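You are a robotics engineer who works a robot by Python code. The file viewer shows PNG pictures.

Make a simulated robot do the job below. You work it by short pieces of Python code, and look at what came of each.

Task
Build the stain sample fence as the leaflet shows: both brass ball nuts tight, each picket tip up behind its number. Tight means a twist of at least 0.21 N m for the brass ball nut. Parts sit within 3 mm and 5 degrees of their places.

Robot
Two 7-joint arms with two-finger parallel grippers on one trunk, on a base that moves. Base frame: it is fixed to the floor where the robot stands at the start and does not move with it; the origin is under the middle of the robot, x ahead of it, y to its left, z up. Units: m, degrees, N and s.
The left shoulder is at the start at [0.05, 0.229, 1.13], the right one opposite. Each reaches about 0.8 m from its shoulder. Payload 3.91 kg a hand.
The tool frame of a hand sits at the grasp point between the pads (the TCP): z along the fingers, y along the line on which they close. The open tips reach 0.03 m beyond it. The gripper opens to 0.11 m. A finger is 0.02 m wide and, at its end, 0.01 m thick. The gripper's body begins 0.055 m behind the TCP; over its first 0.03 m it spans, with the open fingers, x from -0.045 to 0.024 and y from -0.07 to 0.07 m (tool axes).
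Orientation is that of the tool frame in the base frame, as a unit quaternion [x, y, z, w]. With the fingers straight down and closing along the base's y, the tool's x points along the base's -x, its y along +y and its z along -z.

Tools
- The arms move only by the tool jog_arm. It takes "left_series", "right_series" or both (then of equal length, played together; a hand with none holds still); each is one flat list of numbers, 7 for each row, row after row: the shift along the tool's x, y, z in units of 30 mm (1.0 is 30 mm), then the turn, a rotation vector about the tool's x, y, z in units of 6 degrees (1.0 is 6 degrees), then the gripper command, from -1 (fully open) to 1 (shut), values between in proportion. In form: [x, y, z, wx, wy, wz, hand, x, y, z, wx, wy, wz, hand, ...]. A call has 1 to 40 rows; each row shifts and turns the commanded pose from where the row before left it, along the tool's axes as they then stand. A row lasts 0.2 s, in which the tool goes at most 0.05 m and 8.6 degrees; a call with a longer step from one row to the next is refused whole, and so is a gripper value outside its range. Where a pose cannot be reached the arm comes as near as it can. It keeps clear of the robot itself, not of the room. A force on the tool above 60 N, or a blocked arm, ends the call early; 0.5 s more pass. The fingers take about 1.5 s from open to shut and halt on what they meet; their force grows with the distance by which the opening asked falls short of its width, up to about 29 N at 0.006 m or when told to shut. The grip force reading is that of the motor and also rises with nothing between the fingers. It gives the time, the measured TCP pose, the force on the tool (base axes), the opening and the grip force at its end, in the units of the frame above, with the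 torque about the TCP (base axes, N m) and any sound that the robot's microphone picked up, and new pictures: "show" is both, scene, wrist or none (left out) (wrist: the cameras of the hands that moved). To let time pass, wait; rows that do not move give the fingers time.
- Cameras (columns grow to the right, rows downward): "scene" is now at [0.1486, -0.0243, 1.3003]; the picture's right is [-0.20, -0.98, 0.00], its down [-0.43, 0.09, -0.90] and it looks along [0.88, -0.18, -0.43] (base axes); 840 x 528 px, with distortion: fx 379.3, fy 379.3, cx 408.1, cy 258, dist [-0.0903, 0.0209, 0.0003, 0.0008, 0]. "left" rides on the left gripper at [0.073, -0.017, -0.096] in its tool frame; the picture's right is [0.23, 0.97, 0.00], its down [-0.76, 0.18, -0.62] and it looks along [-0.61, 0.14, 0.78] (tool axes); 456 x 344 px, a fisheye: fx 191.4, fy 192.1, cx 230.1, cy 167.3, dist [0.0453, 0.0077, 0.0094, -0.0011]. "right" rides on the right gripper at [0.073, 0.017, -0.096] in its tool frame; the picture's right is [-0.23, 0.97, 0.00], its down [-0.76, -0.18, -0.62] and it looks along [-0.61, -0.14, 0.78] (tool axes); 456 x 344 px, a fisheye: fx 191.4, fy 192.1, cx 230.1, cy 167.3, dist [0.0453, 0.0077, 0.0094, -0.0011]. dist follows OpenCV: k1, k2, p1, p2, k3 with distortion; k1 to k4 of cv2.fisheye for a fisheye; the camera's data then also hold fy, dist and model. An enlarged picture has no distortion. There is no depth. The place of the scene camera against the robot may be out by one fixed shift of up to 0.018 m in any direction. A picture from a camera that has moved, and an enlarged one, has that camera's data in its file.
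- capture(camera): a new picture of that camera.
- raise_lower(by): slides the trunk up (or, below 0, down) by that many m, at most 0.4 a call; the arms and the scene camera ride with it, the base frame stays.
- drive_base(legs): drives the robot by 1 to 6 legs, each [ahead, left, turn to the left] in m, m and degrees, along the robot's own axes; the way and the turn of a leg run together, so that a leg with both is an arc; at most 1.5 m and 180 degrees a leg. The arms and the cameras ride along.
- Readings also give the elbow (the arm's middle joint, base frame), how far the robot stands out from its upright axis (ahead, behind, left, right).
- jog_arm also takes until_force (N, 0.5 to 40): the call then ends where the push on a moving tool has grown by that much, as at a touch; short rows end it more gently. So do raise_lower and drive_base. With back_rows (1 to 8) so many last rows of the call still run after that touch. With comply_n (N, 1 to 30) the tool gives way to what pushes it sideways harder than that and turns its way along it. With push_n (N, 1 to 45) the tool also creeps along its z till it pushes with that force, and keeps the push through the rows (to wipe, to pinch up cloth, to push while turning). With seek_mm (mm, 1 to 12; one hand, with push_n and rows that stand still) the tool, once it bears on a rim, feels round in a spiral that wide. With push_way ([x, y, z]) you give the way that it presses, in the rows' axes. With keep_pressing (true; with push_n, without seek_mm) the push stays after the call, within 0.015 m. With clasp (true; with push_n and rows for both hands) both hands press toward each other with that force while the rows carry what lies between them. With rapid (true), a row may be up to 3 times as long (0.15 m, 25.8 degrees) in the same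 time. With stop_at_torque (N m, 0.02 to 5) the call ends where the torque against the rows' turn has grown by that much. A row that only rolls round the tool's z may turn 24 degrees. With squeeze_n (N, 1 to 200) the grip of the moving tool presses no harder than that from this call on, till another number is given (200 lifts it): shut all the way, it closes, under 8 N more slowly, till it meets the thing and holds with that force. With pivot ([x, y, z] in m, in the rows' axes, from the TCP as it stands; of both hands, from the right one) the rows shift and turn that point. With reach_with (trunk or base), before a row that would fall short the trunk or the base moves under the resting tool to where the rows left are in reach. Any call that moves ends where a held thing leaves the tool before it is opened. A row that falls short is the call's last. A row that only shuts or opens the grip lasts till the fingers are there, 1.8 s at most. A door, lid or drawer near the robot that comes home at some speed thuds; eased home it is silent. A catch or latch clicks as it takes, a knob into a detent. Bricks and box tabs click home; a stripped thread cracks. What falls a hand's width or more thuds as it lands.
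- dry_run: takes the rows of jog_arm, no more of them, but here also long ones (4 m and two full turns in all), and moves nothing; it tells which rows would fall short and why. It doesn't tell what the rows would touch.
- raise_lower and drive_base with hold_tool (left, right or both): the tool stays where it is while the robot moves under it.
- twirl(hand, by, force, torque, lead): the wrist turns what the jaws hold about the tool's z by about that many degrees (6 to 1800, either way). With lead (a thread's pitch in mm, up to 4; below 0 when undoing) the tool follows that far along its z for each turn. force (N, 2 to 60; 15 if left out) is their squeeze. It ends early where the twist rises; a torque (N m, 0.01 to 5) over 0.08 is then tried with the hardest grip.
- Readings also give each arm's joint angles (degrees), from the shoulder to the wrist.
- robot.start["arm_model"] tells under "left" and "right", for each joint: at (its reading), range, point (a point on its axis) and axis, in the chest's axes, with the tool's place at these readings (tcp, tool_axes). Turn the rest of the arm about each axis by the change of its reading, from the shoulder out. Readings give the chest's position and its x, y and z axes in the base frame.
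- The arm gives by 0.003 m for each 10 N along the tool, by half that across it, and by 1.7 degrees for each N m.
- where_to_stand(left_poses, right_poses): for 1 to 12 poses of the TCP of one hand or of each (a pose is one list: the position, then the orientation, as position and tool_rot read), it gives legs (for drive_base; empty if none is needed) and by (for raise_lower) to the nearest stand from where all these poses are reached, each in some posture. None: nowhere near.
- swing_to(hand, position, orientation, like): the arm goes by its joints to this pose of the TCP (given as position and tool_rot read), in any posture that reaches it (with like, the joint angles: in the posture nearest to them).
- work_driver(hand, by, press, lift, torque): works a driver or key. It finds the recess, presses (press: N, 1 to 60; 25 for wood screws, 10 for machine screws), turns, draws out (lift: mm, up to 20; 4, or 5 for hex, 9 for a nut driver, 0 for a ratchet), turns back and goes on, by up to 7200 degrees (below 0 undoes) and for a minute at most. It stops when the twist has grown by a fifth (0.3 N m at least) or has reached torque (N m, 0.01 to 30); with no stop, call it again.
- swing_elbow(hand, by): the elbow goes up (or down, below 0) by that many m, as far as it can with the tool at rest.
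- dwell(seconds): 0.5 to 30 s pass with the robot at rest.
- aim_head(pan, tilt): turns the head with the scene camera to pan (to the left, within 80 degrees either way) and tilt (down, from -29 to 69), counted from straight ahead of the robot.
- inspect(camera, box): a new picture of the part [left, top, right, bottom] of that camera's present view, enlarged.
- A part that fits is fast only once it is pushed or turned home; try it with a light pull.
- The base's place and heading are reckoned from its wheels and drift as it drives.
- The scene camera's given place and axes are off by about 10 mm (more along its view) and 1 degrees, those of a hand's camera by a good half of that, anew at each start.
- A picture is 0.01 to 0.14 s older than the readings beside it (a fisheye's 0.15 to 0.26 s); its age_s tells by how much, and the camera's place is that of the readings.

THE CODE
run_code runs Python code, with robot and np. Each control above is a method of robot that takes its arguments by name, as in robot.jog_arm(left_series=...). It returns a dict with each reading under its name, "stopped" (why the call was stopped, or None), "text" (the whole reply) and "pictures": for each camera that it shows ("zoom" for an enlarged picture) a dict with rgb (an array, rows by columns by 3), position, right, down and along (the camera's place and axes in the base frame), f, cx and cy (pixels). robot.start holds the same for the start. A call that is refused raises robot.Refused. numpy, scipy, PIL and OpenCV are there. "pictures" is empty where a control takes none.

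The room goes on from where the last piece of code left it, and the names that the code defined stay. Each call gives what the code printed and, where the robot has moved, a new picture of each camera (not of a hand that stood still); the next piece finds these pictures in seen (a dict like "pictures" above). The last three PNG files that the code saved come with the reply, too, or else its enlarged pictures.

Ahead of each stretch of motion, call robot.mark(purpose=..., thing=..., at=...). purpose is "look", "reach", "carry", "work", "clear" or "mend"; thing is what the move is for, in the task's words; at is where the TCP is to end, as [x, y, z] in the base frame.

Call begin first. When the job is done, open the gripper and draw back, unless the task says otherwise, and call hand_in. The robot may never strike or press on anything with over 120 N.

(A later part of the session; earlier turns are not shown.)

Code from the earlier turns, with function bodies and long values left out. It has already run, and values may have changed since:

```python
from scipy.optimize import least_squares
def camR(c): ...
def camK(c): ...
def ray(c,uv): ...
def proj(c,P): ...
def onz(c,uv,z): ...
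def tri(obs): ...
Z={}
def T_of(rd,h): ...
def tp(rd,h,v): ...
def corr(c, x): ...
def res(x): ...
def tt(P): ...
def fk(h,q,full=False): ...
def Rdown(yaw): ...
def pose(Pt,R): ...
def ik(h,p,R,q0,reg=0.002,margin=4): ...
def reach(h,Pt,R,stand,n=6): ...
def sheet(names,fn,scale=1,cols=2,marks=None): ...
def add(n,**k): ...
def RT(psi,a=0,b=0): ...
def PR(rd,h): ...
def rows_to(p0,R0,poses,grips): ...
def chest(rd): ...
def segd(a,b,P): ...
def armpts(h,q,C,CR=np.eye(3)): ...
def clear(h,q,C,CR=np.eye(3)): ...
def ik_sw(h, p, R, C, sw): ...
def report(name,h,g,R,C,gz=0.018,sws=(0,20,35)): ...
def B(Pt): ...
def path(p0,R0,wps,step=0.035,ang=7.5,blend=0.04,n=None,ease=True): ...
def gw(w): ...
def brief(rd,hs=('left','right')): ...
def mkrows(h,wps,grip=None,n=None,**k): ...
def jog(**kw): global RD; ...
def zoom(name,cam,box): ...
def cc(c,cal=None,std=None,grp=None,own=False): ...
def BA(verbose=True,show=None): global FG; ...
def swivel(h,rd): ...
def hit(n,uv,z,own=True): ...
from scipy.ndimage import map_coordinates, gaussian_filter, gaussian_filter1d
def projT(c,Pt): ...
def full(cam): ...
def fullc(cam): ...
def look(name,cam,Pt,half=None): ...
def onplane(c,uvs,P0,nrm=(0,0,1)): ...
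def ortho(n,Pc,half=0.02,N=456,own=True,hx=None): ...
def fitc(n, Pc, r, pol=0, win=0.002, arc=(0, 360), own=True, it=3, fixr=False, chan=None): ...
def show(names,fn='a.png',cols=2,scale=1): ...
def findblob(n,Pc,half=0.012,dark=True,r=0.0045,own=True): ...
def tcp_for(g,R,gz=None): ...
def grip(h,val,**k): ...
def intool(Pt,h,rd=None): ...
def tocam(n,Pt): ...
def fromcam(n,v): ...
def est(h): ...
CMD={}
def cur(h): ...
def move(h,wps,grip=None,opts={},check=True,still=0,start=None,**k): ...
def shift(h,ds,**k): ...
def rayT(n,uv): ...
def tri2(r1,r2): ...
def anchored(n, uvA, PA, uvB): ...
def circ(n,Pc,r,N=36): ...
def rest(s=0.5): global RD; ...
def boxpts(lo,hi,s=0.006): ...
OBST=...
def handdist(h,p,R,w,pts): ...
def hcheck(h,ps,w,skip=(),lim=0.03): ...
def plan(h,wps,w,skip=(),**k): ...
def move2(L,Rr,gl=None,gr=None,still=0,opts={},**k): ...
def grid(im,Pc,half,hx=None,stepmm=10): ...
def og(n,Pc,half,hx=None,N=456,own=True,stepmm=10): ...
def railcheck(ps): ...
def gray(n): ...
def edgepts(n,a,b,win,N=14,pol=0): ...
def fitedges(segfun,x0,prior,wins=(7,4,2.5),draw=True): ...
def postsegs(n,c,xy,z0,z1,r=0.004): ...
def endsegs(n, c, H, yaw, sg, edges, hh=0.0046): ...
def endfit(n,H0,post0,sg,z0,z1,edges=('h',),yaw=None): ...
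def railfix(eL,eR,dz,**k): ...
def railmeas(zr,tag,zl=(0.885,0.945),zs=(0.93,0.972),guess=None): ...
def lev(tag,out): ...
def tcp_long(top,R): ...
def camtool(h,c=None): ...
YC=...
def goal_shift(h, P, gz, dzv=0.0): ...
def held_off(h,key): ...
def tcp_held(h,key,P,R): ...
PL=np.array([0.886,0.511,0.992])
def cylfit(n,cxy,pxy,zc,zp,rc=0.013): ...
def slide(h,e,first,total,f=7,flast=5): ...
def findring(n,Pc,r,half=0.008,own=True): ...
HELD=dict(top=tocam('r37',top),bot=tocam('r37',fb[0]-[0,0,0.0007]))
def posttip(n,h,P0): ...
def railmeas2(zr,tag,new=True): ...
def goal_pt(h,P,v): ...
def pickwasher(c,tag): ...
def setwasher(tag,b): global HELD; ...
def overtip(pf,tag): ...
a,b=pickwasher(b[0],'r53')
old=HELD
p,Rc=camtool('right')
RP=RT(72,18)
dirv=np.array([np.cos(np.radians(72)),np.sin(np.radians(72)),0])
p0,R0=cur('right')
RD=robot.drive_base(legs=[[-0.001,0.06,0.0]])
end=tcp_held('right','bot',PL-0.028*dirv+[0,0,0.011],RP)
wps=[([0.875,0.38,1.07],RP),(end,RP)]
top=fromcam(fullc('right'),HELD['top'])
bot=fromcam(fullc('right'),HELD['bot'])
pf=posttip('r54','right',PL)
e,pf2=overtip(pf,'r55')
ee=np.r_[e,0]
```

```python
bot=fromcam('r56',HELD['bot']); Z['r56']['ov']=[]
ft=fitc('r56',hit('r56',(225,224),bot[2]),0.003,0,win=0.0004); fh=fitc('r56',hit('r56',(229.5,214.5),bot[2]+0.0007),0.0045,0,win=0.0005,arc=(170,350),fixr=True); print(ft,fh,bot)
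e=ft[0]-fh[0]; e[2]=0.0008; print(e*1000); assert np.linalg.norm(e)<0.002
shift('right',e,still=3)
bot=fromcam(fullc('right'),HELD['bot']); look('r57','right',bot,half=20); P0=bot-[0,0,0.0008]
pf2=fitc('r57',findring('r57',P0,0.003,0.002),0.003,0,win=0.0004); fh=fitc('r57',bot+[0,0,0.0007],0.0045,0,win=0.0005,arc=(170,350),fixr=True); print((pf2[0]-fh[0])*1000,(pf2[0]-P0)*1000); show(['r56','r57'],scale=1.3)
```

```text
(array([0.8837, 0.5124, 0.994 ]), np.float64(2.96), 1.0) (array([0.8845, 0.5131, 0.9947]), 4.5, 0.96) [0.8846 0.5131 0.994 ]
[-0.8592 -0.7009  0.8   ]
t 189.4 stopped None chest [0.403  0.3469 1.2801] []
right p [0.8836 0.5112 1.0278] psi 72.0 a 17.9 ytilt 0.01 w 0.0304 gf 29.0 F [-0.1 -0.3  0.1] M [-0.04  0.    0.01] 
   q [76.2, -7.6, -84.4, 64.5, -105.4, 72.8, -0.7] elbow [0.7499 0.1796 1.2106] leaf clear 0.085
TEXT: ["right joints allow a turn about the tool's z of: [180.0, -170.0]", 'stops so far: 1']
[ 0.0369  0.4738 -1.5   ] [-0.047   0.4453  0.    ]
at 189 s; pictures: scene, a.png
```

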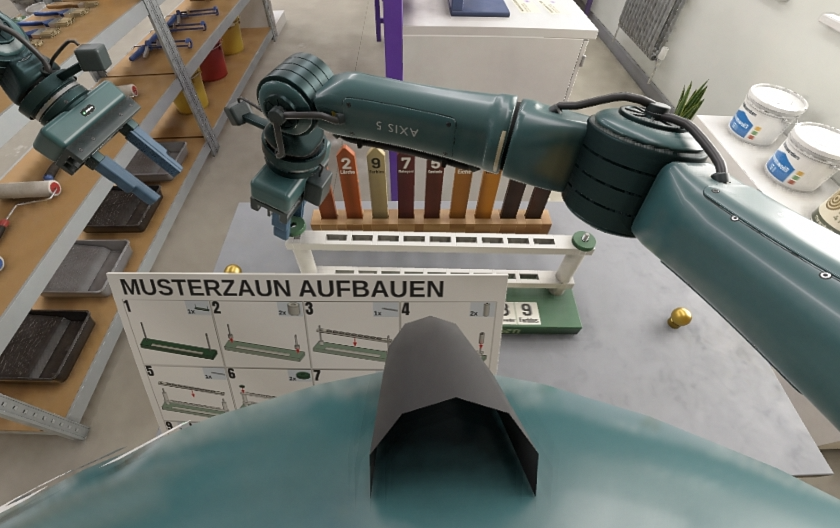

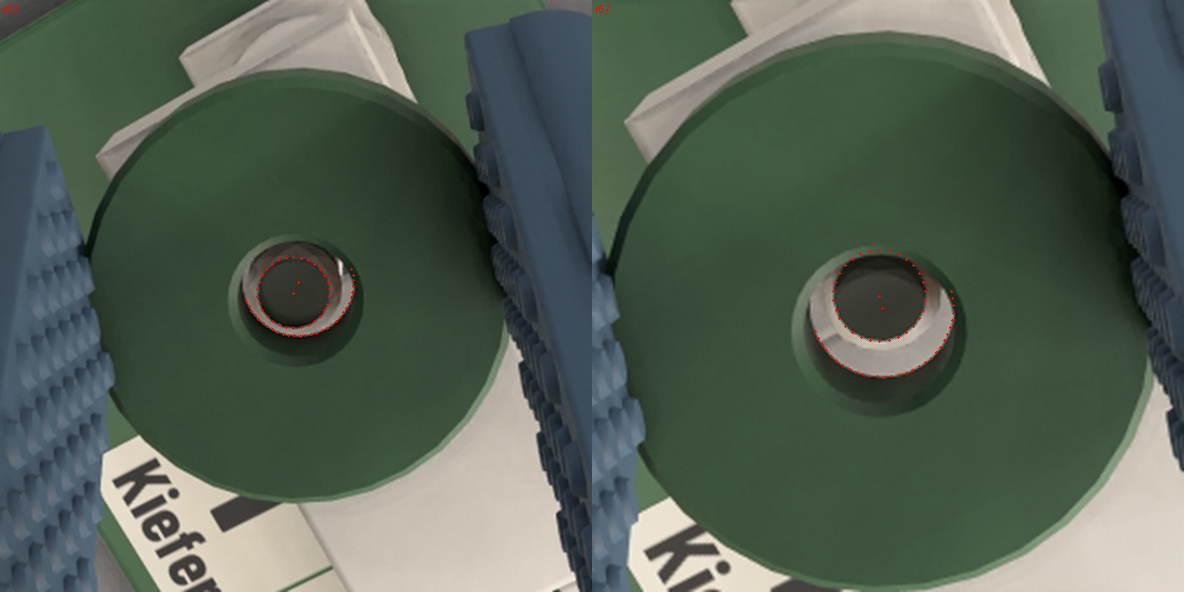

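```python
rd=shift('right',[[0,0.0001,-0.023]],step=0.003,opts=dict(until_force=4),ease=False)
rest(); print(fromcam(fullc('right'),HELD['bot']))
look('r58','right',fromcam(fullc('right'),HELD['top']),half=32); look('l58','left',[0.885,0.511,0.98],half=25); show(['r58','l58'],cols=3)
```

```text
t 191.1 stopped stopped in row 6 (right hand): the force on the tool changed by as much as was asked; the commanded pose now lies on the row's line, as far along as the tool got chest [0.4028 0.3469 1.2801] []
right p [0.8826 0.5107 1.0156] psi 72.0 a 17.9 ytilt 0.01 w 0.0304 gf 29.1 F [ 0.9 -0.1  1.6] M [-0.03 -0.02  0.01] 
   q [75.1, -7.6, -85.1, 64.1, -106.0, 71.7, -0.9] elbow [0.752  0.1788 1.2031] leaf clear 0.079
TEXT: ["right joints allow a turn about the tool's z of: [180.0, -170.0]", 'stops so far: 1', "stopped in row 6 (right hand): the force on the tool changed by as much as was asked; the commanded pose now lies on the row's line, as far along as the tool got"]
[0.882  0.5108 0.9825]
at 192 s; pictures: scene, right, a.png
```

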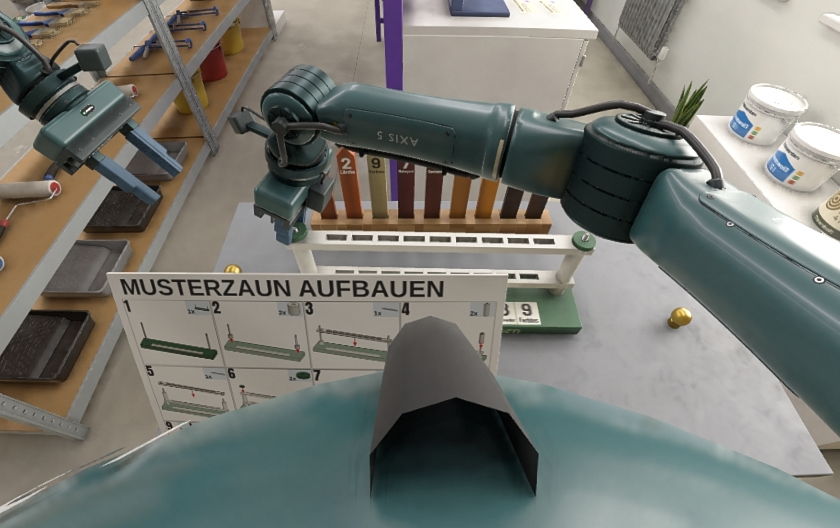

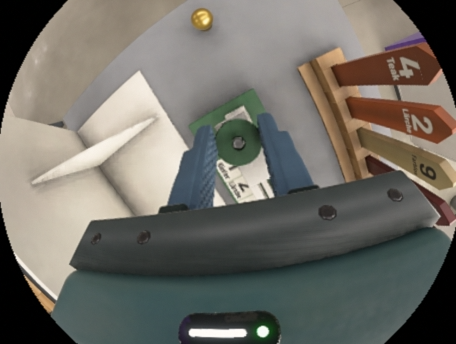

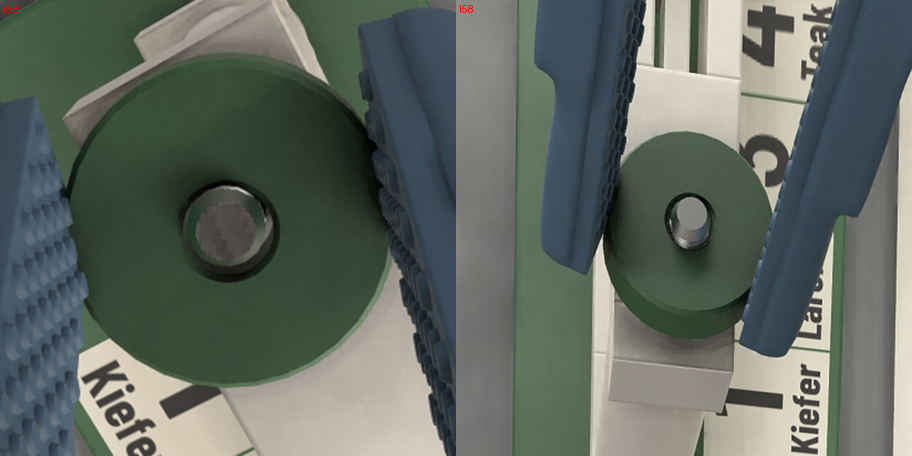

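```python
top=fromcam('r58',HELD['top']); ft=fitc('r58',hit('r58',(226,233),top[2]+0.004),0.003,0,win=0.0004); e=ft[0]-top; print(e*1000,ft); e[2]=0.0004; assert np.linalg.norm(e)<0.0015
shift('right',e,still=1)
rd=shift('right',[[0,0,-0.011]],step=0.003,opts=dict(until_force=4),ease=False)
rest(); print(fromcam(fullc('right'),HELD['bot']))
look('r59','right',fromcam(fullc('right'),HELD['top']),half=32); look('l59','left',[0.885,0.511,0.98],half=25); show(['r59','l59'],cols=3)
```

```text
[0.4084 1.0372 4.    ] (array([0.8824, 0.5118, 0.994 ]), np.float64(2.94), 0.97)
t 192.1 stopped None chest [0.4029 0.347  1.2801] []
right p [0.8834 0.5125 1.017 ] psi 72.0 a 17.9 ytilt -0.09 w 0.0304 gf 28.8 F [ 0.9  0.9 -0.1] M [-0.04 -0.02 -0.01] 
   q [75.1, -7.8, -85.1, 63.8, -106.0, 71.7, -1.0] elbow [0.7475 0.1796 1.2053] leaf clear 0.079
TEXT: ["right joints allow a turn about the tool's z of: [180.0, -170.0]", 'stops so far: 1']
t 193.8 stopped stopped in row 4 (right hand): the force on the tool changed by as much as was asked; the commanded pose now lies on the row's line, as far along as the tool got chest [0.4028 0.3469 1.2801] []
right p [0.8814 0.5111 1.0082] psi 72.0 a 17.9 ytilt 0.01 w 0.0304 gf 29.1 F [0.5 0.3 1.4] M [0.03 0.   0.01] 
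   q [74.5, -7.8, -85.6, 63.4, -106.3, 70.9, -1.3] elbow [0.7478 0.1781 1.2017] leaf clear 0.075
TEXT: ["right joints allow a turn about the tool's z of: [180.0, -170.0]", 'stops so far: 1', "stopped in row 4 (right hand): the force on the tool changed by as much as was asked; the commanded pose now lies on the row's line, as far along as the tool got"]
[0.8838 0.5121 0.9749]
at 194 s; pictures: scene, right, a.png
```

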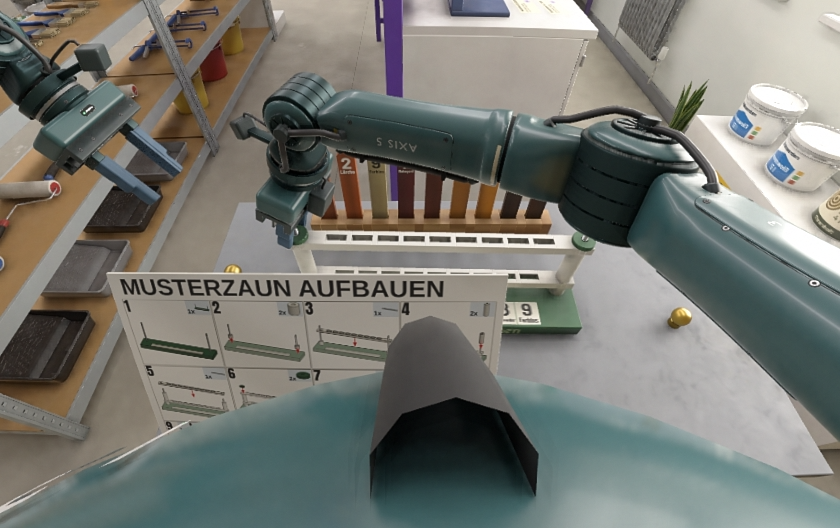

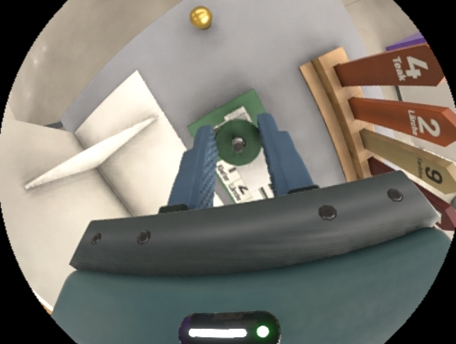

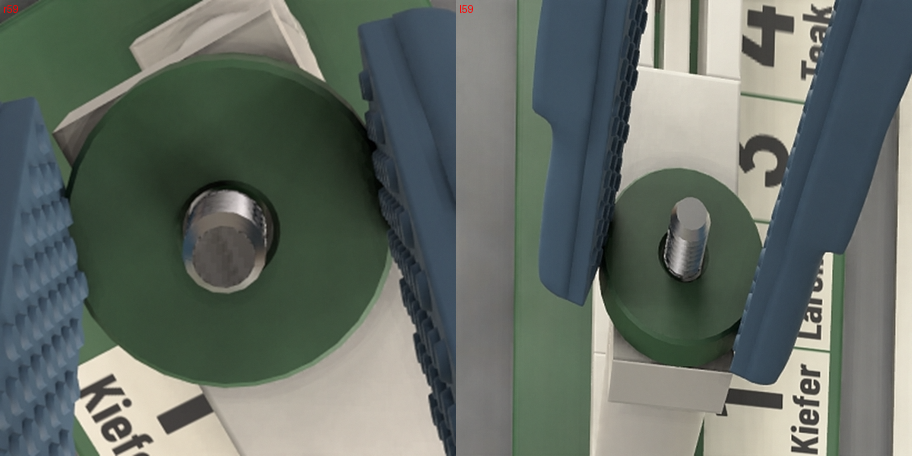

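```python
def fitball(n,P0,R0=0.015,arc=(0,360),win=10,own=True):
    # silhouette cone of a ball: returns the unit ray and the sine of its half angle
    c=cc(n,own=own); o=tt(c['position']); d=np.array(P0)-o; s=R0/np.linalg.norm(d); d/=np.linalg.norm(d); im=gray(n); y=im[...,0]-im[...,2]; an=np.radians(np.linspace(*arc,120,endpoint=False))
    for w in (win,5,3):
        a=tt(camR(c)[:,0]); a=a-d*(a@d); a/=np.linalg.norm(a); b=np.cross(d,a); t=np.arcsin(s)+np.linspace(-w,w,81)/c['f']
        D=np.cos(t)[None,:,None]*d+np.sin(t)[None,:,None]*(np.cos(an)[:,None,None]*a+np.sin(an)[:,None,None]*b)
        uv=projT(c,o+D.reshape(-1,3)); sm=lambda I: gaussian_filter1d(map_coordinates(I,[uv[:,1],uv[:,0]],order=1,mode='nearest').reshape(120,81),max(1,40/w*0.6),axis=1,order=1)
        g=-sm(y)+0.3*np.abs(sm(im.mean(2))); j=g.argmax(1); E=D[np.arange(120),j]
        r=least_squares(lambda x:(np.arccos(np.clip(E@((d+x[0]*a+x[1]*b)/np.linalg.norm(d+x[0]*a+x[1]*b)),-1,1))-x[2])*c['f'],[0,0,np.arcsin(s)],loss='cauchy',f_scale=0.6,x_scale=0.001)
        d=d+r.x[0]*a+r.x[1]*b; d/=np.linalg.norm(d); s=np.sin(r.x[2])
    Z[n].setdefault('ov',[]).append(projT(c,o+(np.cos(r.x[2])*d+s*(np.cos(an)[:,None]*a+np.sin(an)[:,None]*b))[::4]))
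    return o,d,s,round(float((np.abs(r.fun)<1).mean()),2)
def brass(n,z):
    im=gray(n); m=((im[...,0]-im[...,2])>45)&(im[...,1]>0.62*im[...,0]); from scipy.ndimage import distance_transform_edt,binary_fill_holes
    D=distance_transform_edt(binary_fill_holes(m)); v,u=np.unravel_index(D.argmax(),D.shape); return hit(n,(u,v),z)
NL=np.array([0.914,0.665,0.8445]); NR=np.array([0.819,-0.12,0.8445])
look('l60','left',NL,half=20); o,d,s=fitball('l60',brass('l60',0.8445))[:3]; t=(0.8445-o[2])/d[2]; NL=o+d*t; print(NL,'R',s*t)
look('s60','scene',NR,half=50); o2,d2,s2,q=fitball('s60',brass('s60',0.8445)); t=(0.8445-o2[2])/d2[2]; NR=o2+d2*t; print(NR,'R',s2*t,q)
circ('s60',[NR[0],NR[1],0.819],0.010)
show(['l60','s60'],'b.png')
XC={'left':-0.0009,'right':0.0004}; ZC={'left':0.0014,'right':-0.0007}
RNl,RNr=RT(50,0),RT(110,0); p0,R0=cur('right')
report('nutL','left',NL,RNl,chest(RD)[0],gz=0.02,sws=(5,15,25)); report('pL','left',[0.885,0.511,1.008],RT(60,0),chest(RD)[0],gz=0.02,sws=(5,15,25)); print(swivel('left',RD))
robot.mark(purpose="clear", thing="second green washer", at=B(p0-0.02*dirv+[0,0,0.05]))
grip('right',gw(0.052))
robot.mark(purpose="reach", thing="brass ball nuts", at=B(NL+[0,0,0.02]))
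move2([([0.91,0.68,1.07],RT(-20,12)),(NL+[0,0,0.085],RNl)],[(p0-0.02*dirv+[0,0,0.05],R0),([0.85,0.05,1.08],RT(95,5)),([0.82,-0.11,1.0],RNr),(NR+[0,0,0.085],RNr)],gl=gw(0.052),still=3,blend=0.05,ang=8.2,step=0.04)
```

```text
[0.9135 0.6652 0.8445] R 0.015263369709961222
[ 0.8183 -0.1169  0.8445] R 0.015479834510390693 0.78
nutL left L=0.521  | 5: m48 c33 j7=78 | 15: m43 c42 j7=79 | 25: m29 c50 j7=79
pL left L=0.441  | 5: m34 c96 j7=117 | 15: m37 c96 j7=117 | 25: m25 c96 j7=116
3.523395283896713
t 194.8 stopped None chest [0.403  0.3469 1.2801] []
right p [0.8813 0.5112 1.0082] psi 72.0 a 17.9 ytilt 0.01 w 0.0513 gf 0.0 F [-0.3 -0.  -0.3] M [-0.01  0.03 -0.01] 
   q [74.5, -7.8, -85.6, 63.4, -106.3, 70.9, -1.3] elbow [0.7478 0.1781 1.2017] leaf clear 0.075
TEXT: ["right joints allow a turn about the tool's z of: [180.0, -170.0]", 'stops so far: 1']
left 21 {}
right 21 {'postL': (18, 'fing', 0), 'rail2': (21, 'fing', 0)}
hands apart 0.1962851261798789
t 199.8 stopped None chest [0.4039 0.3467 1.2803] []
left p [0.916  0.6647 0.9296] psi 50.0 a 0.3 ytilt 0.08 w 0.0521 gf 0.0 F [-0.3  0.1  0.1] M [0.01 0.01 0.03] 
   q [83.4, 48.1, -109.7, 79.6, -90.3, 65.0, 82.6] elbow [0.6755 0.7924 1.2474] leaf clear 0.081
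right p [ 0.8201 -0.1172  0.9272] psi 110.2 a 0.3 ytilt 0.24 w 0.0513 gf 0.1 F [-0.3  0.3 -0.3] M [-0.01  0.01  0.  ] 
   q [62.9, 73.7, -86.0, 88.5, -97.0, 67.6, -94.5] elbow [ 0.548  -0.1757  1.2324] leaf clear 0.327
TEXT: ["left joints allow a turn about the tool's z of: [250.0, -90.0]", "right joints allow a turn about the tool's z of: [260.0, -70.0]", 'stops so far: 1']
at 200 s; pictures: scene, right, left, b.png
```

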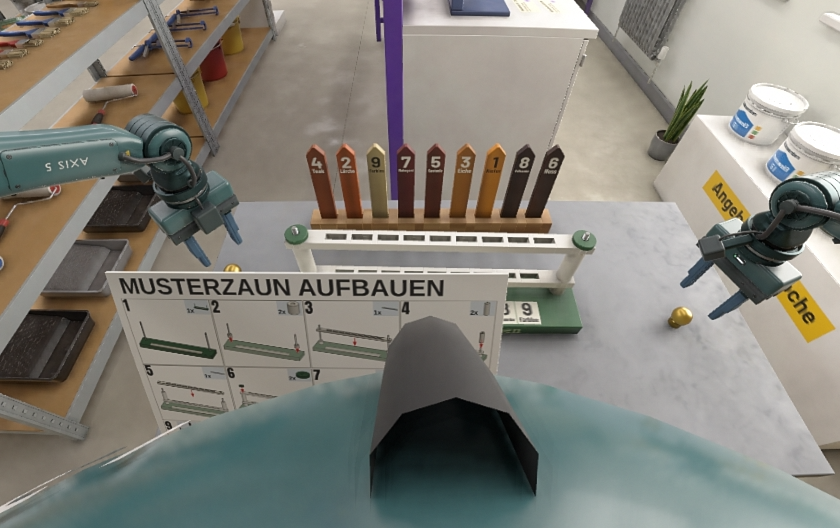

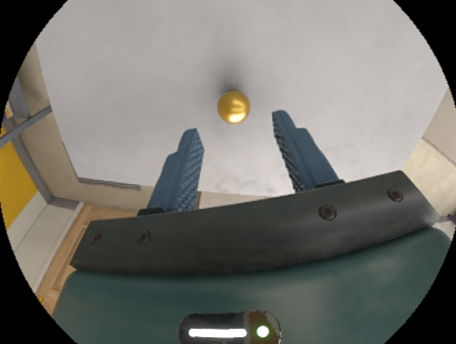

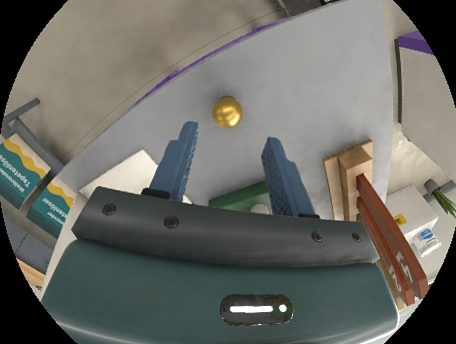

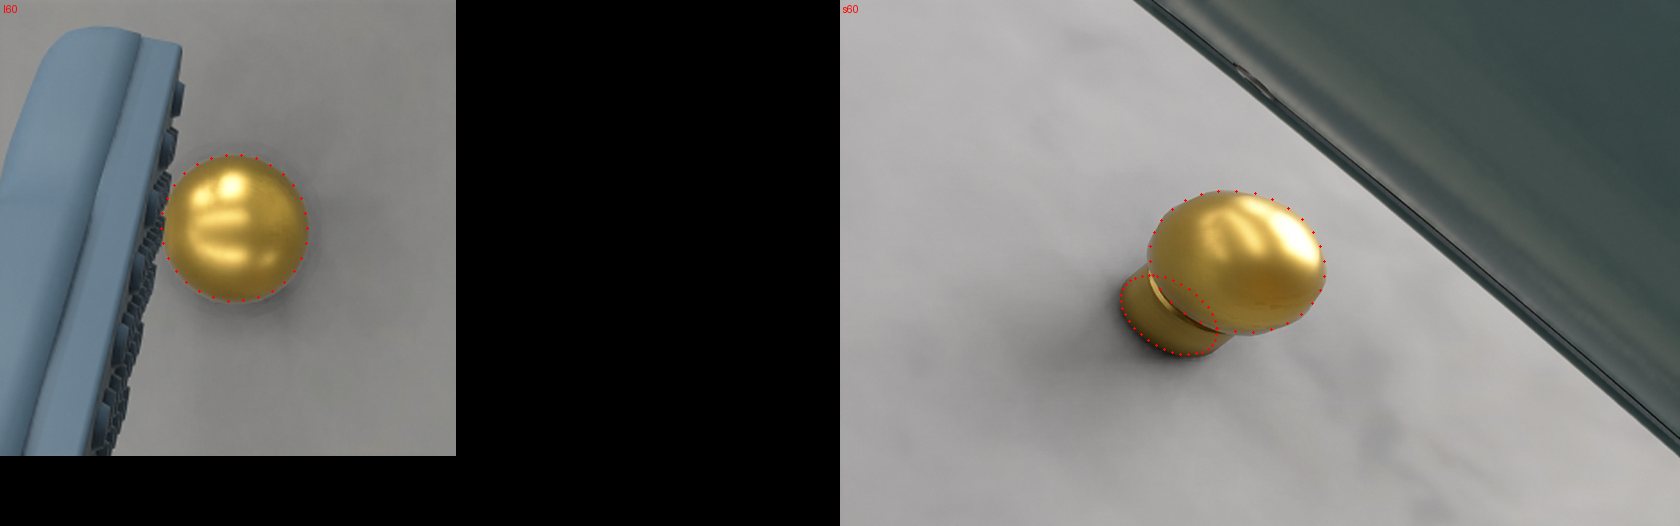

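```python
res={}
for h,P,n in(('left',NL,'l61'),('right',NR,'r61')):
    look(n,h,P); o,d,s,q=fitball(n,brass(n,0.8445),0.0153); t=(0.8445-o[2])/d[2]; res[h]=o+d*t; print(h,res[h],'R',s*t,q,'by size',o+d*0.01535/s, 'shift',goal_pt(h,res[h],(XC[h],0,0.02+ZC[h])))
show(['l61','r61']); print(swivel('left',RD))
```

```text
left [0.9098 0.6682 0.8445] R 0.015351697906540437 0.68 by size [0.9098 0.6682 0.8445] shift [-0.0028  0.0028 -0.0634]
right [ 0.8196 -0.1188  0.8445] R 0.015727452753968273 0.69 by size [ 0.8193 -0.1173  0.8486] shift [-0.0005 -0.0013 -0.0635]
16.844947285809713
at 200 s; pictures: a.png
```

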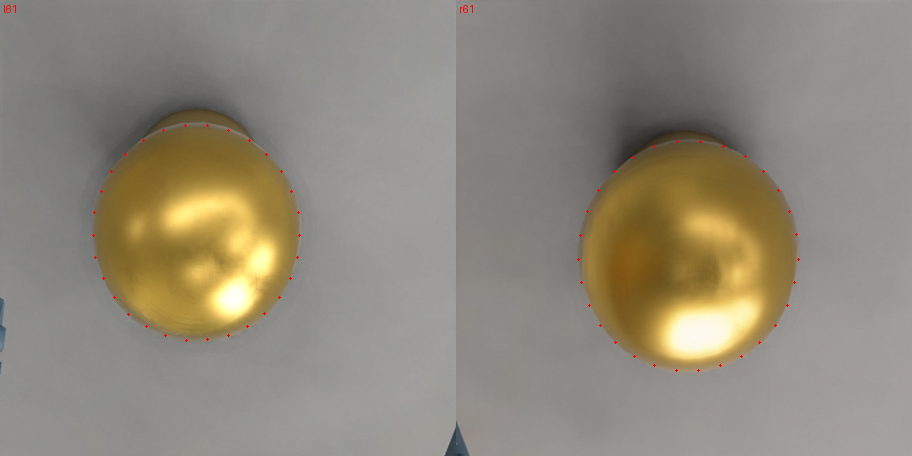

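```python
ds={h:goal_pt(h,res[h],(XC[h],0,0.02+ZC[h])) for h in res}
W={}
for h in res:
    p0,R0=cur(h); d=ds[h]; W[h]=[(p0+[d[0],d[1],d[2]*0.4],R0),(p0+d,R0)]
move2(W['left'],W['right'],step=0.015,opts=dict(until_force=6),still=3)
for h,n in(('left','l62'),('right','r62')):
    look(n,h,res[h]); o,d,s,q=fitball(n,brass(n,0.8445),0.0155); t=(0.8445-o[2])/d[2]; P=o+d*t; print(h,P,'R',s*t,q,'shift',goal_pt(h,P,(XC[h],0,0.02+ZC[h]))*1000)
show(['l62','r62'])
```

```text
left 6 {}
right 6 {'nutR': (6, 'fing', 5)}
hands apart 0.7890860460946206
t 203.2 stopped None chest [0.4038 0.3467 1.2801] []
left p [0.9126 0.6678 0.8671] psi 50.0 a 0.3 ytilt 0.08 w 0.0521 gf 0.1 F [-0.7  0.6 -0.3] M [0.02 0.01 0.01] 
   q [75.8, 44.4, -110.1, 72.4, -91.5, 58.3, 80.4] elbow [0.6825 0.7765 1.2153] leaf clear 0.048
right p [ 0.819  -0.1158  0.8627] psi 110.2 a 0.4 ytilt 0.16 w 0.0513 gf 0.1 F [-0.   0.3 -1.2] M [-0.01  0.01  0.01] 
   q [59.0, 68.4, -91.0, 80.9, -97.0, 58.6, -95.8] elbow [ 0.5681 -0.166   1.2103] leaf clear 0.325
TEXT: ["left joints allow a turn about the tool's z of: [250.0, -90.0]", "right joints allow a turn about the tool's z of: [270.0, -70.0]", 'stops so far: 1']
left [0.9089 0.6696 0.8445] R 0.015749368314368004 0.41 shift [ 0.2228  1.4117 -0.9528]
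right [ 0.8191 -0.1177  0.8445] R 0.01570350871144475 0.46 shift [ 0.9608 -0.8727  0.3015]
at 203 s; pictures: scene, right, left, a.png
```

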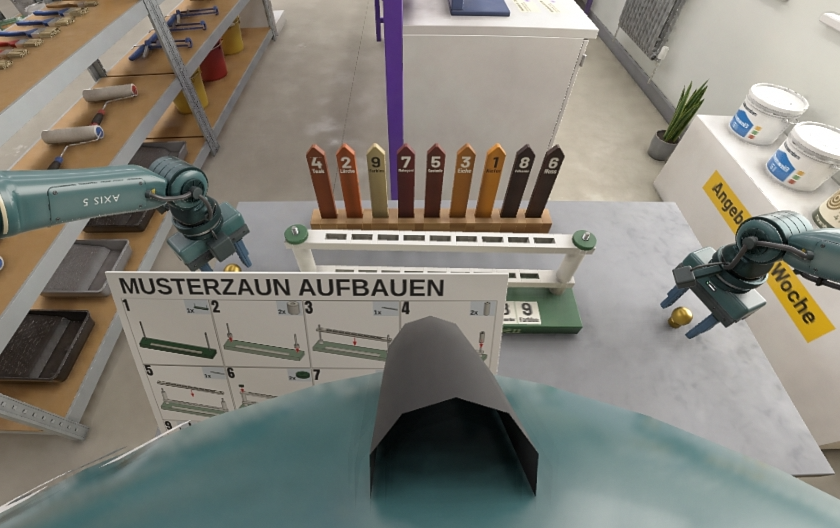

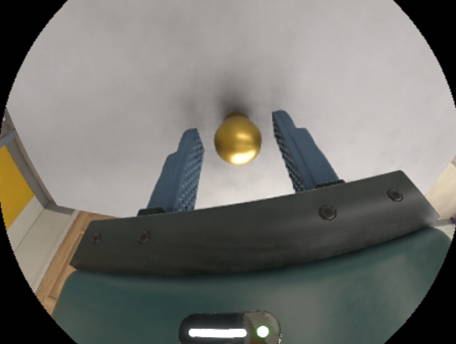

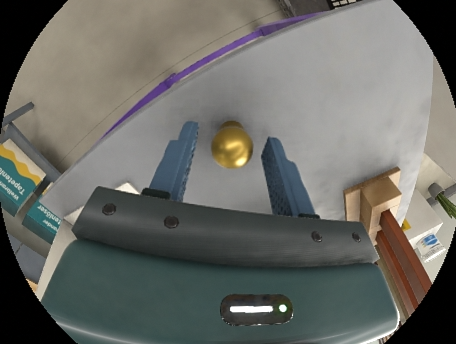

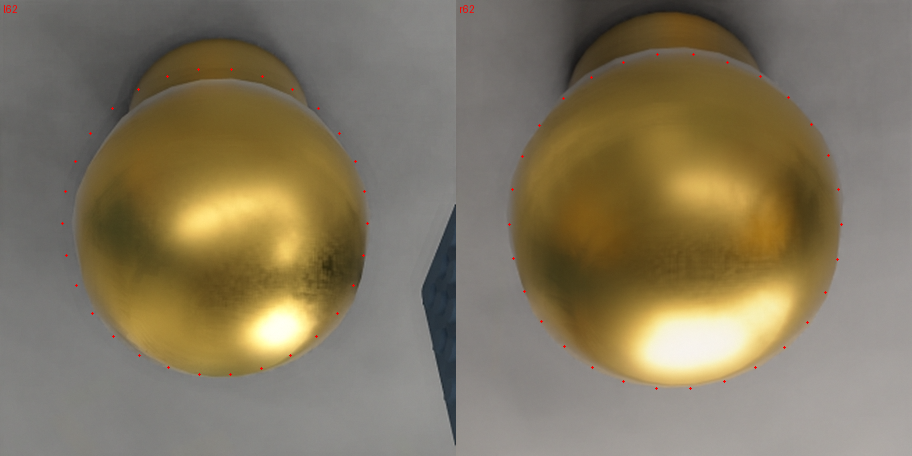

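```python
def ballpts(n,pts):
    D=np.array([rayT(n,p)[1] for p in pts]); o=rayT(n,pts[0])[0]; w=np.linalg.lstsq(D,np.ones(len(D)),rcond=None)[0]; cs=1/np.linalg.norm(w); return o,w*cs,np.sqrt(1-cs*cs)
def refineball(n,o,d,s,w=3.5):
    c=cc(n,own=True); im=gray(n); an=np.radians(np.linspace(0,360,120,endpoint=False))
    for w in(w,2.5):
        a=tt(camR(c)[:,0]); a=a-d*(a@d); a/=np.linalg.norm(a); b=np.cross(d,a); t=np.arcsin(s)+np.linspace(-w,w,41)/c['f']
        D=np.cos(t)[None,:,None]*d+np.sin(t)[None,:,None]*(np.cos(an)[:,None,None]*a+np.sin(an)[:,None,None]*b); uv=projT(c,o+D.reshape(-1,3))
        g=sum(gaussian_filter1d(map_coordinates(im[...,k],[uv[:,1],uv[:,0]],order=1,mode='nearest').reshape(120,41),2.5,axis=1,order=1)**2 for k in range(3)); E=D[np.arange(120),g.argmax(1)]
        r=least_squares(lambda x:(np.arccos(np.clip(E@((d+x[0]*a+x[1]*b)/np.linalg.norm(d+x[0]*a+x[1]*b)),-1,1))-x[2])*c['f'],[0,0,np.arcsin(s)],loss='cauchy',f_scale=0.6,x_scale=0.001)
        d=d+r.x[0]*a+r.x[1]*b; d/=np.linalg.norm(d); s=np.sin(r.x[2])
    Z[n]['ov']=[projT(c,o+(np.cos(r.x[2])*d+s*(np.cos(an)[:,None]*a+np.sin(an)[:,None]*b))[::4])]
    return o,d,s
BALL={}
for h,n,pts in(('left','l62',[(73,225),(368,228),(220,78),(220,377)]),('right','r62',[(53,215),(385,220),(217,47),(217,386)])):
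    o,d,s=refineball(n,*ballpts(n,pts)); t=(0.8445-o[2])/d[2]; P=o+d*t; p,Rc=camtool(h); BALL[h]=(o,d,s)
    print(h,P,'R',s*t,'in finger frame',Rc.T@(P-p)*1000-np.array([XC[h],YC[h],ZC[h]])*1000,'if R=15.5',Rc.T@(o+d*0.0155/s-p)*1000-np.array([XC[h],YC[h],ZC[h]])*1000)
show(['l62','r62'])
```

```text
left [0.9091 0.6688 0.8445] R 0.015316626869488356 in finger frame [ 0.7369 -0.0235 20.9552] if R=15.5 [-0.1415  0.1886 22.3501]
right [ 0.819  -0.1172  0.8445] R 0.01573553399369895 in finger frame [-0.5881  0.6721 19.6966] if R=15.5 [ 0.3693  0.8155 18.0711]
at 203 s; pictures: a.png
```

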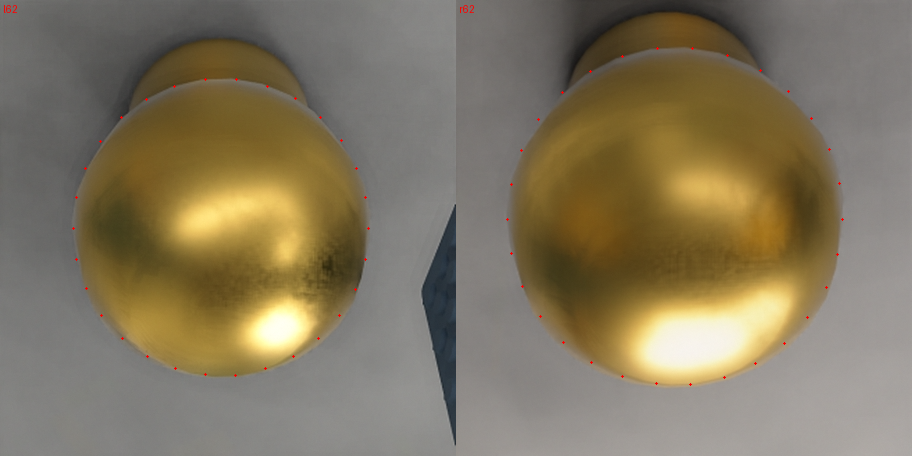

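```python
jog(left_series=[0,0,0,0,0,0,1.0],right_series=[0,0,0,0,0,0,1.0])
del OBST['nutR']
PLl=np.array([0.8855,0.5112,0.993]); PRr=np.array([0.8745,0.091,0.993])
RNl,RNr=RT(95,0),RT(140,0); up=0.035+0.026+0.02
pl0,Rl0=cur('left'); pr0,Rr0=cur('right')
robot.mark(purpose="carry", thing="brass ball nuts", at=B(PLl+[0,0,0.046]))
move2([(pl0+[0,0,0.19],RT(65,0)),(PLl+[0,0.03,up+0.01],RNl),(PLl+[0,0,up],RNl)],[(pr0+[0.01,0.02,0.19],RT(120,0)),(PRr+[0,-0.03,up+0.01],RNr),(PRr+[0,0,up],RNr)],blend=0.06,still=3)
look('l63','left',PLl+[0,0,0.03],half=48); look('r63','right',PRr+[0,0,0.03],half=48); look('s63L','scene',PLl+[0,0,0.025]); look('s63R','scene',PRr+[0,0,0.025])
show(['l63','r63'],scale=1.4); show(['s63L','s63R'],'b.png',cols=1)
```

```text
t 203.9 stopped None chest [0.4038 0.3467 1.2801] []
left p [0.9126 0.6678 0.8671] psi 50.0 a 0.3 ytilt 0.08 w 0.0307 gf 28.7 F [-0.6 -0.   0.9] M [0.02 0.01 0.01] 
   q [75.8, 44.4, -110.1, 72.4, -91.5, 58.3, 80.4] elbow [0.6825 0.7765 1.2153] leaf clear 0.048
right p [ 0.8191 -0.1159  0.8629] psi 110.2 a 0.4 ytilt 0.16 w 0.0304 gf 29.0 F [-0.3 -0.9 -0.1] M [-0.01  0.02  0.  ] 
   q [59.0, 68.4, -91.0, 80.9, -97.0, 58.6, -95.8] elbow [ 0.5681 -0.166   1.2103] leaf clear 0.325
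TEXT: ["left joints allow a turn about the tool's z of: [250.0, -90.0]", "right joints allow a turn about the tool's z of: [270.0, -70.0]", 'stops so far: 1']
left 13 {}
right 13 {}
hands apart 0.4203439543992515
t 207.5 stopped None chest [0.4046 0.3477 1.28  ] []
left p [0.8856 0.5134 1.0746] psi 95.1 a 0.2 ytilt -0.14 w 0.0307 gf 29.0 F [-0.1 -0.2 -1. ] M [-0.01 -0.   -0.04] 
   q [98.1, 37.9, -103.9, 96.1, -84.2, 80.5, 152.3] elbow [0.7107 0.7482 1.3128] leaf clear 0.114
right p [0.875  0.0902 1.0732] psi 139.8 a 0.1 ytilt -0.10 w 0.0304 gf 29.0 F [ 0.2 -0.5 -0.1] M [ 0.   -0.01  0.  ] 
   q [81.1, 52.1, -81.4, 99.9, -95.2, 92.6, -92.6] elbow [ 0.658  -0.1156  1.2528] leaf clear 0.170
TEXT: ["left joints allow a turn about the tool's z of: [320.0, -20.0]", "right joints allow a turn about the tool's z of: [260.0, -80.0]", 'stops so far: 1']
at 208 s; pictures: scene, right, left, a.png, b.png
```

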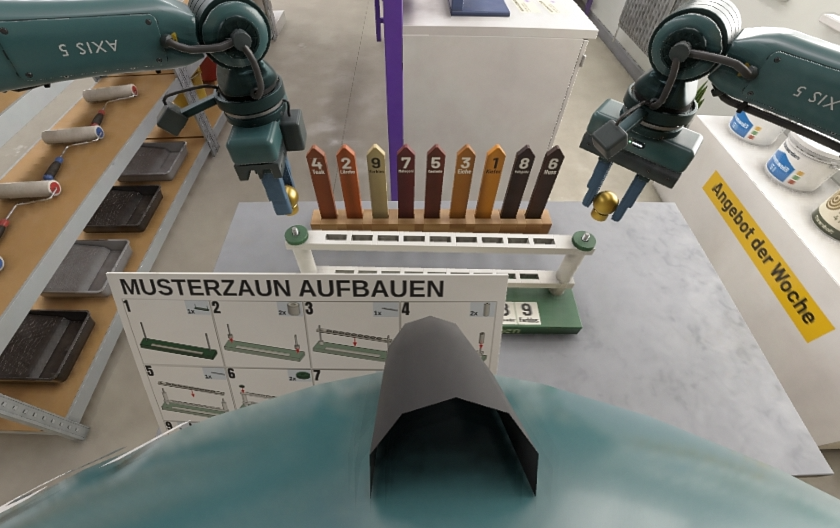

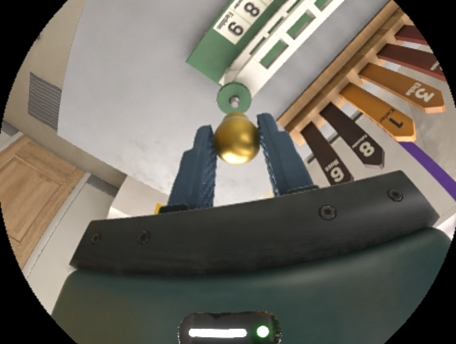

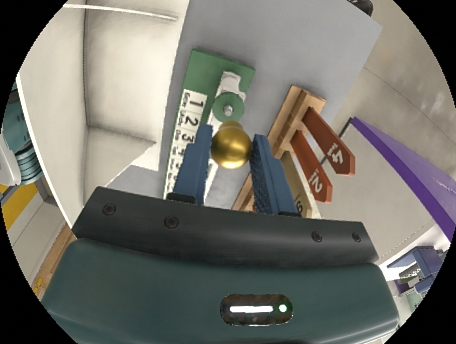

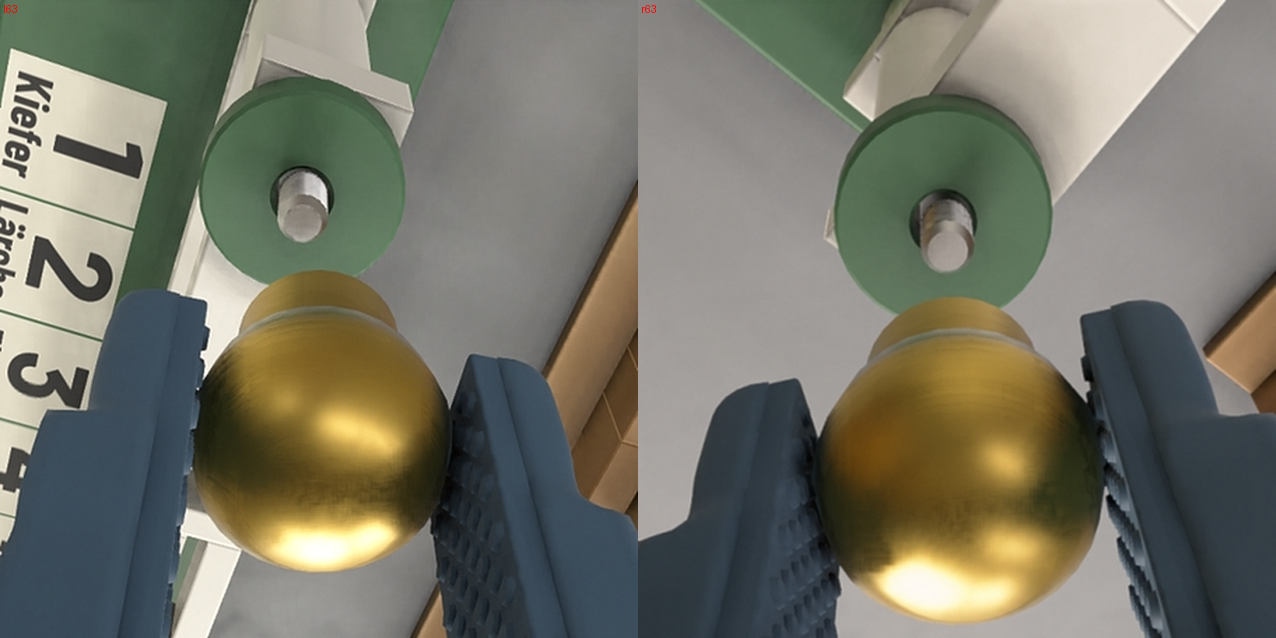

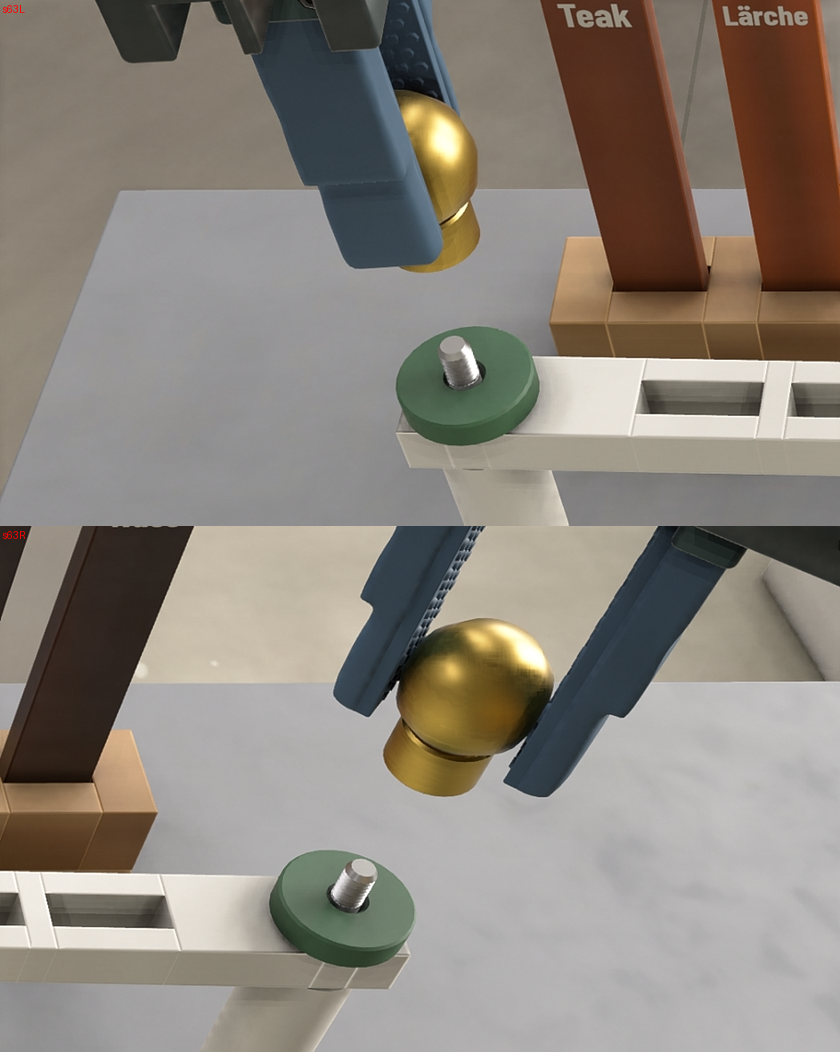

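```python
def azi(n,P): v=tt(cc(n,own=True)['position'])-P; return np.degrees(np.arctan2(v[1],v[0]))
def rim(n,uv_near,z,r,half=75,fixr=True,off=0):
    E=hit(n,uv_near,z); a=azi(n,E); Pc=E-r*np.array([np.cos(np.radians(a)),np.sin(np.radians(a)),0])
    return fitc(n,Pc,r,0,win=0.0012,arc=(a-half+off,a+half+off),fixr=fixr,chan=(1,0,-1))
zb=1.028
print(rim('s63R',(424,793-526),zb,0.0103,half=85,fixr=False))
print(rim('r63',((951-638)/1.4,296/1.4),zb,0.0103,half=65,fixr=False)); print(rim('l63',(316/1.4,270/1.4),zb,0.0103,half=65,fixr=False))
for n in('s63R','r63','l63'): Z[n]['ov']=[]
def relvec(nA,NA,TA,nB,NB,TB):
    # N-T from two views; each camera is anchored on its own sight of the tip
    rs=[]
    for n,N,T in((nA,NA,TA),(nB,NB,TB)):
        o=tt(cc(n,own=True)['position']); rs.append((o-T,(N-o)/np.linalg.norm(N-o)))
    return tri2(*rs)
for r in(0.0105,):
    nsR=rim('s63R',(424,793-526),zb,r,85); nr=rim('r63',((951-638)/1.4,296/1.4),zb,r,65); nl=rim('l63',(316/1.4,270/1.4),zb,r,65); nsL=rim('s63L',(460,265),zb,r,45,off=35)
    tsR=fitc('s63R',hit('s63R',(363,867-526),0.993),0.003,0,win=0.0006); tr=fitc('r63',hit('r63',((947-638)/1.4,251/1.4),0.993),0.003,0,win=0.0006); tl=fitc('l63',hit('l63',(301/1.4,224/1.4),0.993),0.003,0,win=0.0006); tsL=fitc('s63L',hit('s63L',(452,345),0.993),0.003,0,win=0.0006)
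    for v in(nsR,nr,nl,nsL,tsR,tr,tl,tsL): print(v)
    vR=relvec('r63',nr[0],tr[0],'s63R',nsR[0],tsR[0]); vL=relvec('l63',nl[0],tl[0],'s63L',nsL[0],tsL[0]); print('R',vR[0]*1000,vR[1],'L',vL[0]*1000,vL[1])
show(['l63','r63'],scale=1.4); show(['s63L','s63R'],'b.png',cols=1)
```

```text
(array([0.8757, 0.0897, 1.028 ]), np.float64(10.71), 0.9)
(array([0.8758, 0.0885, 1.028 ]), np.float64(10.95), 1.0)
(array([0.8847, 0.5122, 1.028 ]), np.float64(10.66), 1.0)
(array([0.8755, 0.0899, 1.028 ]), 10.5, 0.77)
(array([0.8755, 0.0889, 1.028 ]), 10.5, 0.86)
(array([0.8847, 0.5124, 1.028 ]), 10.5, 1.0)
(array([0.8884, 0.5041, 1.028 ]), 10.5, 0.33)
(array([0.8736, 0.0927, 0.993 ]), np.float64(2.94), 0.82)
(array([0.8735, 0.0916, 0.993 ]), np.float64(3.02), 0.91)
(array([0.8818, 0.5135, 0.993 ]), np.float64(2.94), 0.94)
(array([0.8843, 0.5107, 0.993 ]), np.float64(2.96), 0.9)
R [ 1.9628 -2.6188 35.0316] 0.15474301651449027 L [ 3.5504 -3.1852 31.0393] 4.03738383641257
at 208 s; pictures: a.png, b.png
```

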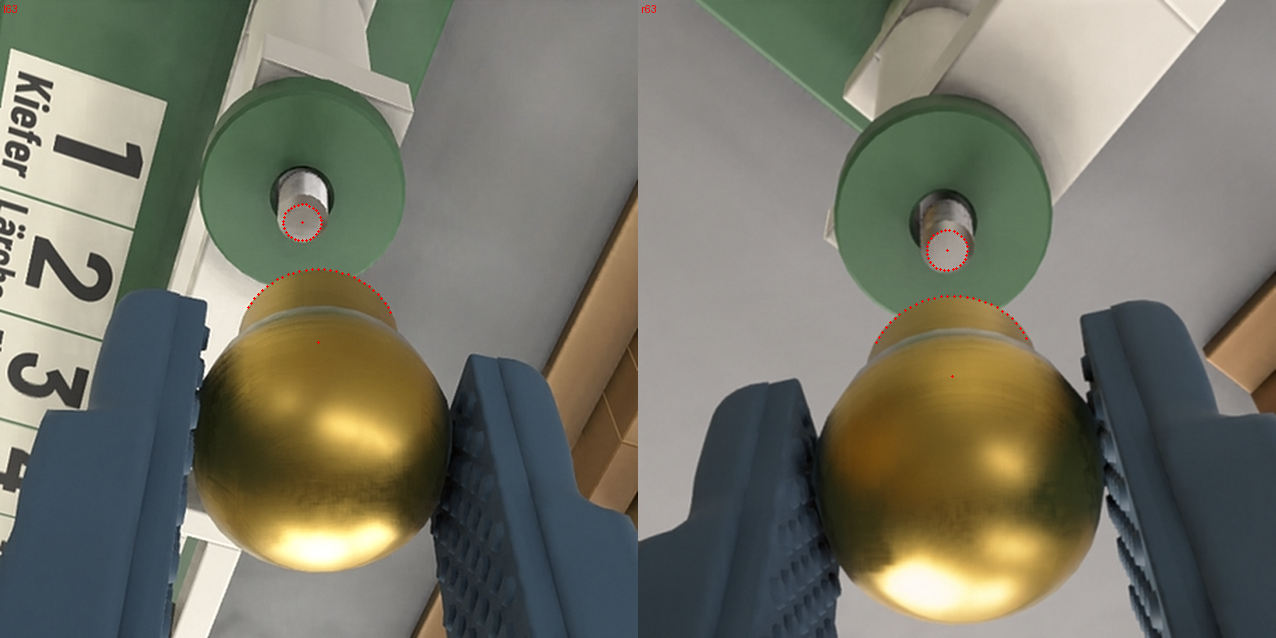

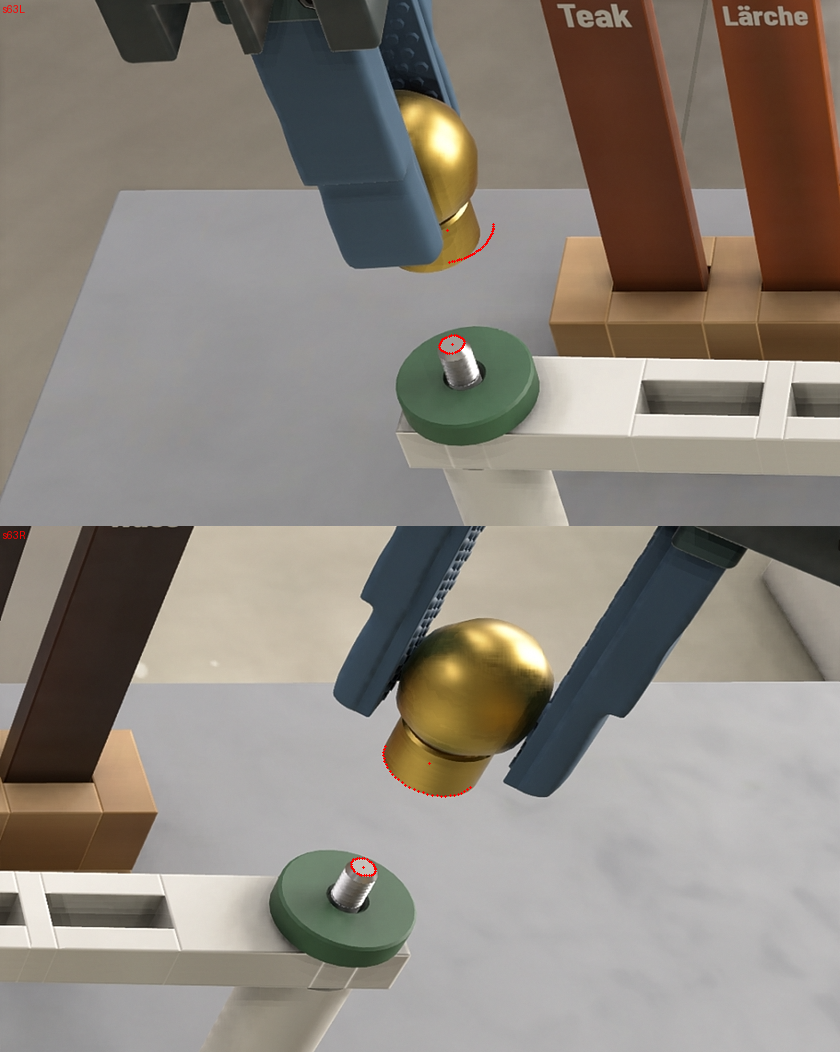

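```python
r=0.01075
for n in('s63R','r63','l63','s63L'): Z[n]['ov']=[]
nsR=rim('s63R',(424,793-526),zb,r,85); nr=rim('r63',((951-638)/1.4,296/1.4),zb,r,65); nl=rim('l63',(316/1.4,270/1.4),zb,r,65)
P0=hit('s63L',(434,238),zb); a=azi('s63L',P0); nsL=fitc('s63L',P0,r,0,win=0.0012,arc=(a-55,a+80),fixr=True,chan=(1,0,-1)); print(nsR,nr,nl,nsL)
vR=relvec('r63',nr[0],tr[0],'s63R',nsR[0],tsR[0]); vL=relvec('l63',nl[0],tl[0],'s63L',nsL[0],tsL[0]); print('R',vR[0]*1000,vR[1],'L',vL[0]*1000,vL[1])
for h,n,T,v in(('left','l63',tl,vL),('right','r63',tr,vR)):
    p,Rc=camtool(h); print(h,'neck bottom in finger frame',Rc.T@(T[0]+v[0]-p)*1000-np.array([XC[h],YC[h],ZC[h]])*1000)
show(['s63L'],scale=1.3)
```

```text
(array([0.8758, 0.0897, 1.028 ]), 10.75, 0.9) (array([0.8756, 0.0887, 1.028 ]), 10.75, 0.96) (array([0.8848, 0.5121, 1.028 ]), 10.75, 1.0) (array([0.8857, 0.5073, 1.028 ]), 10.75, 0.92)
R [ 2.147  -2.8229 35.0511] 0.12527387807310955 L [ 3.3264 -2.5048 32.9389] 0.048053943186187414
left neck bottom in finger frame [-1.3625 -0.3041 47.7255]
right neck bottom in finger frame [-1.563  -0.1826 46.6697]
at 208 s; pictures: a.png
```

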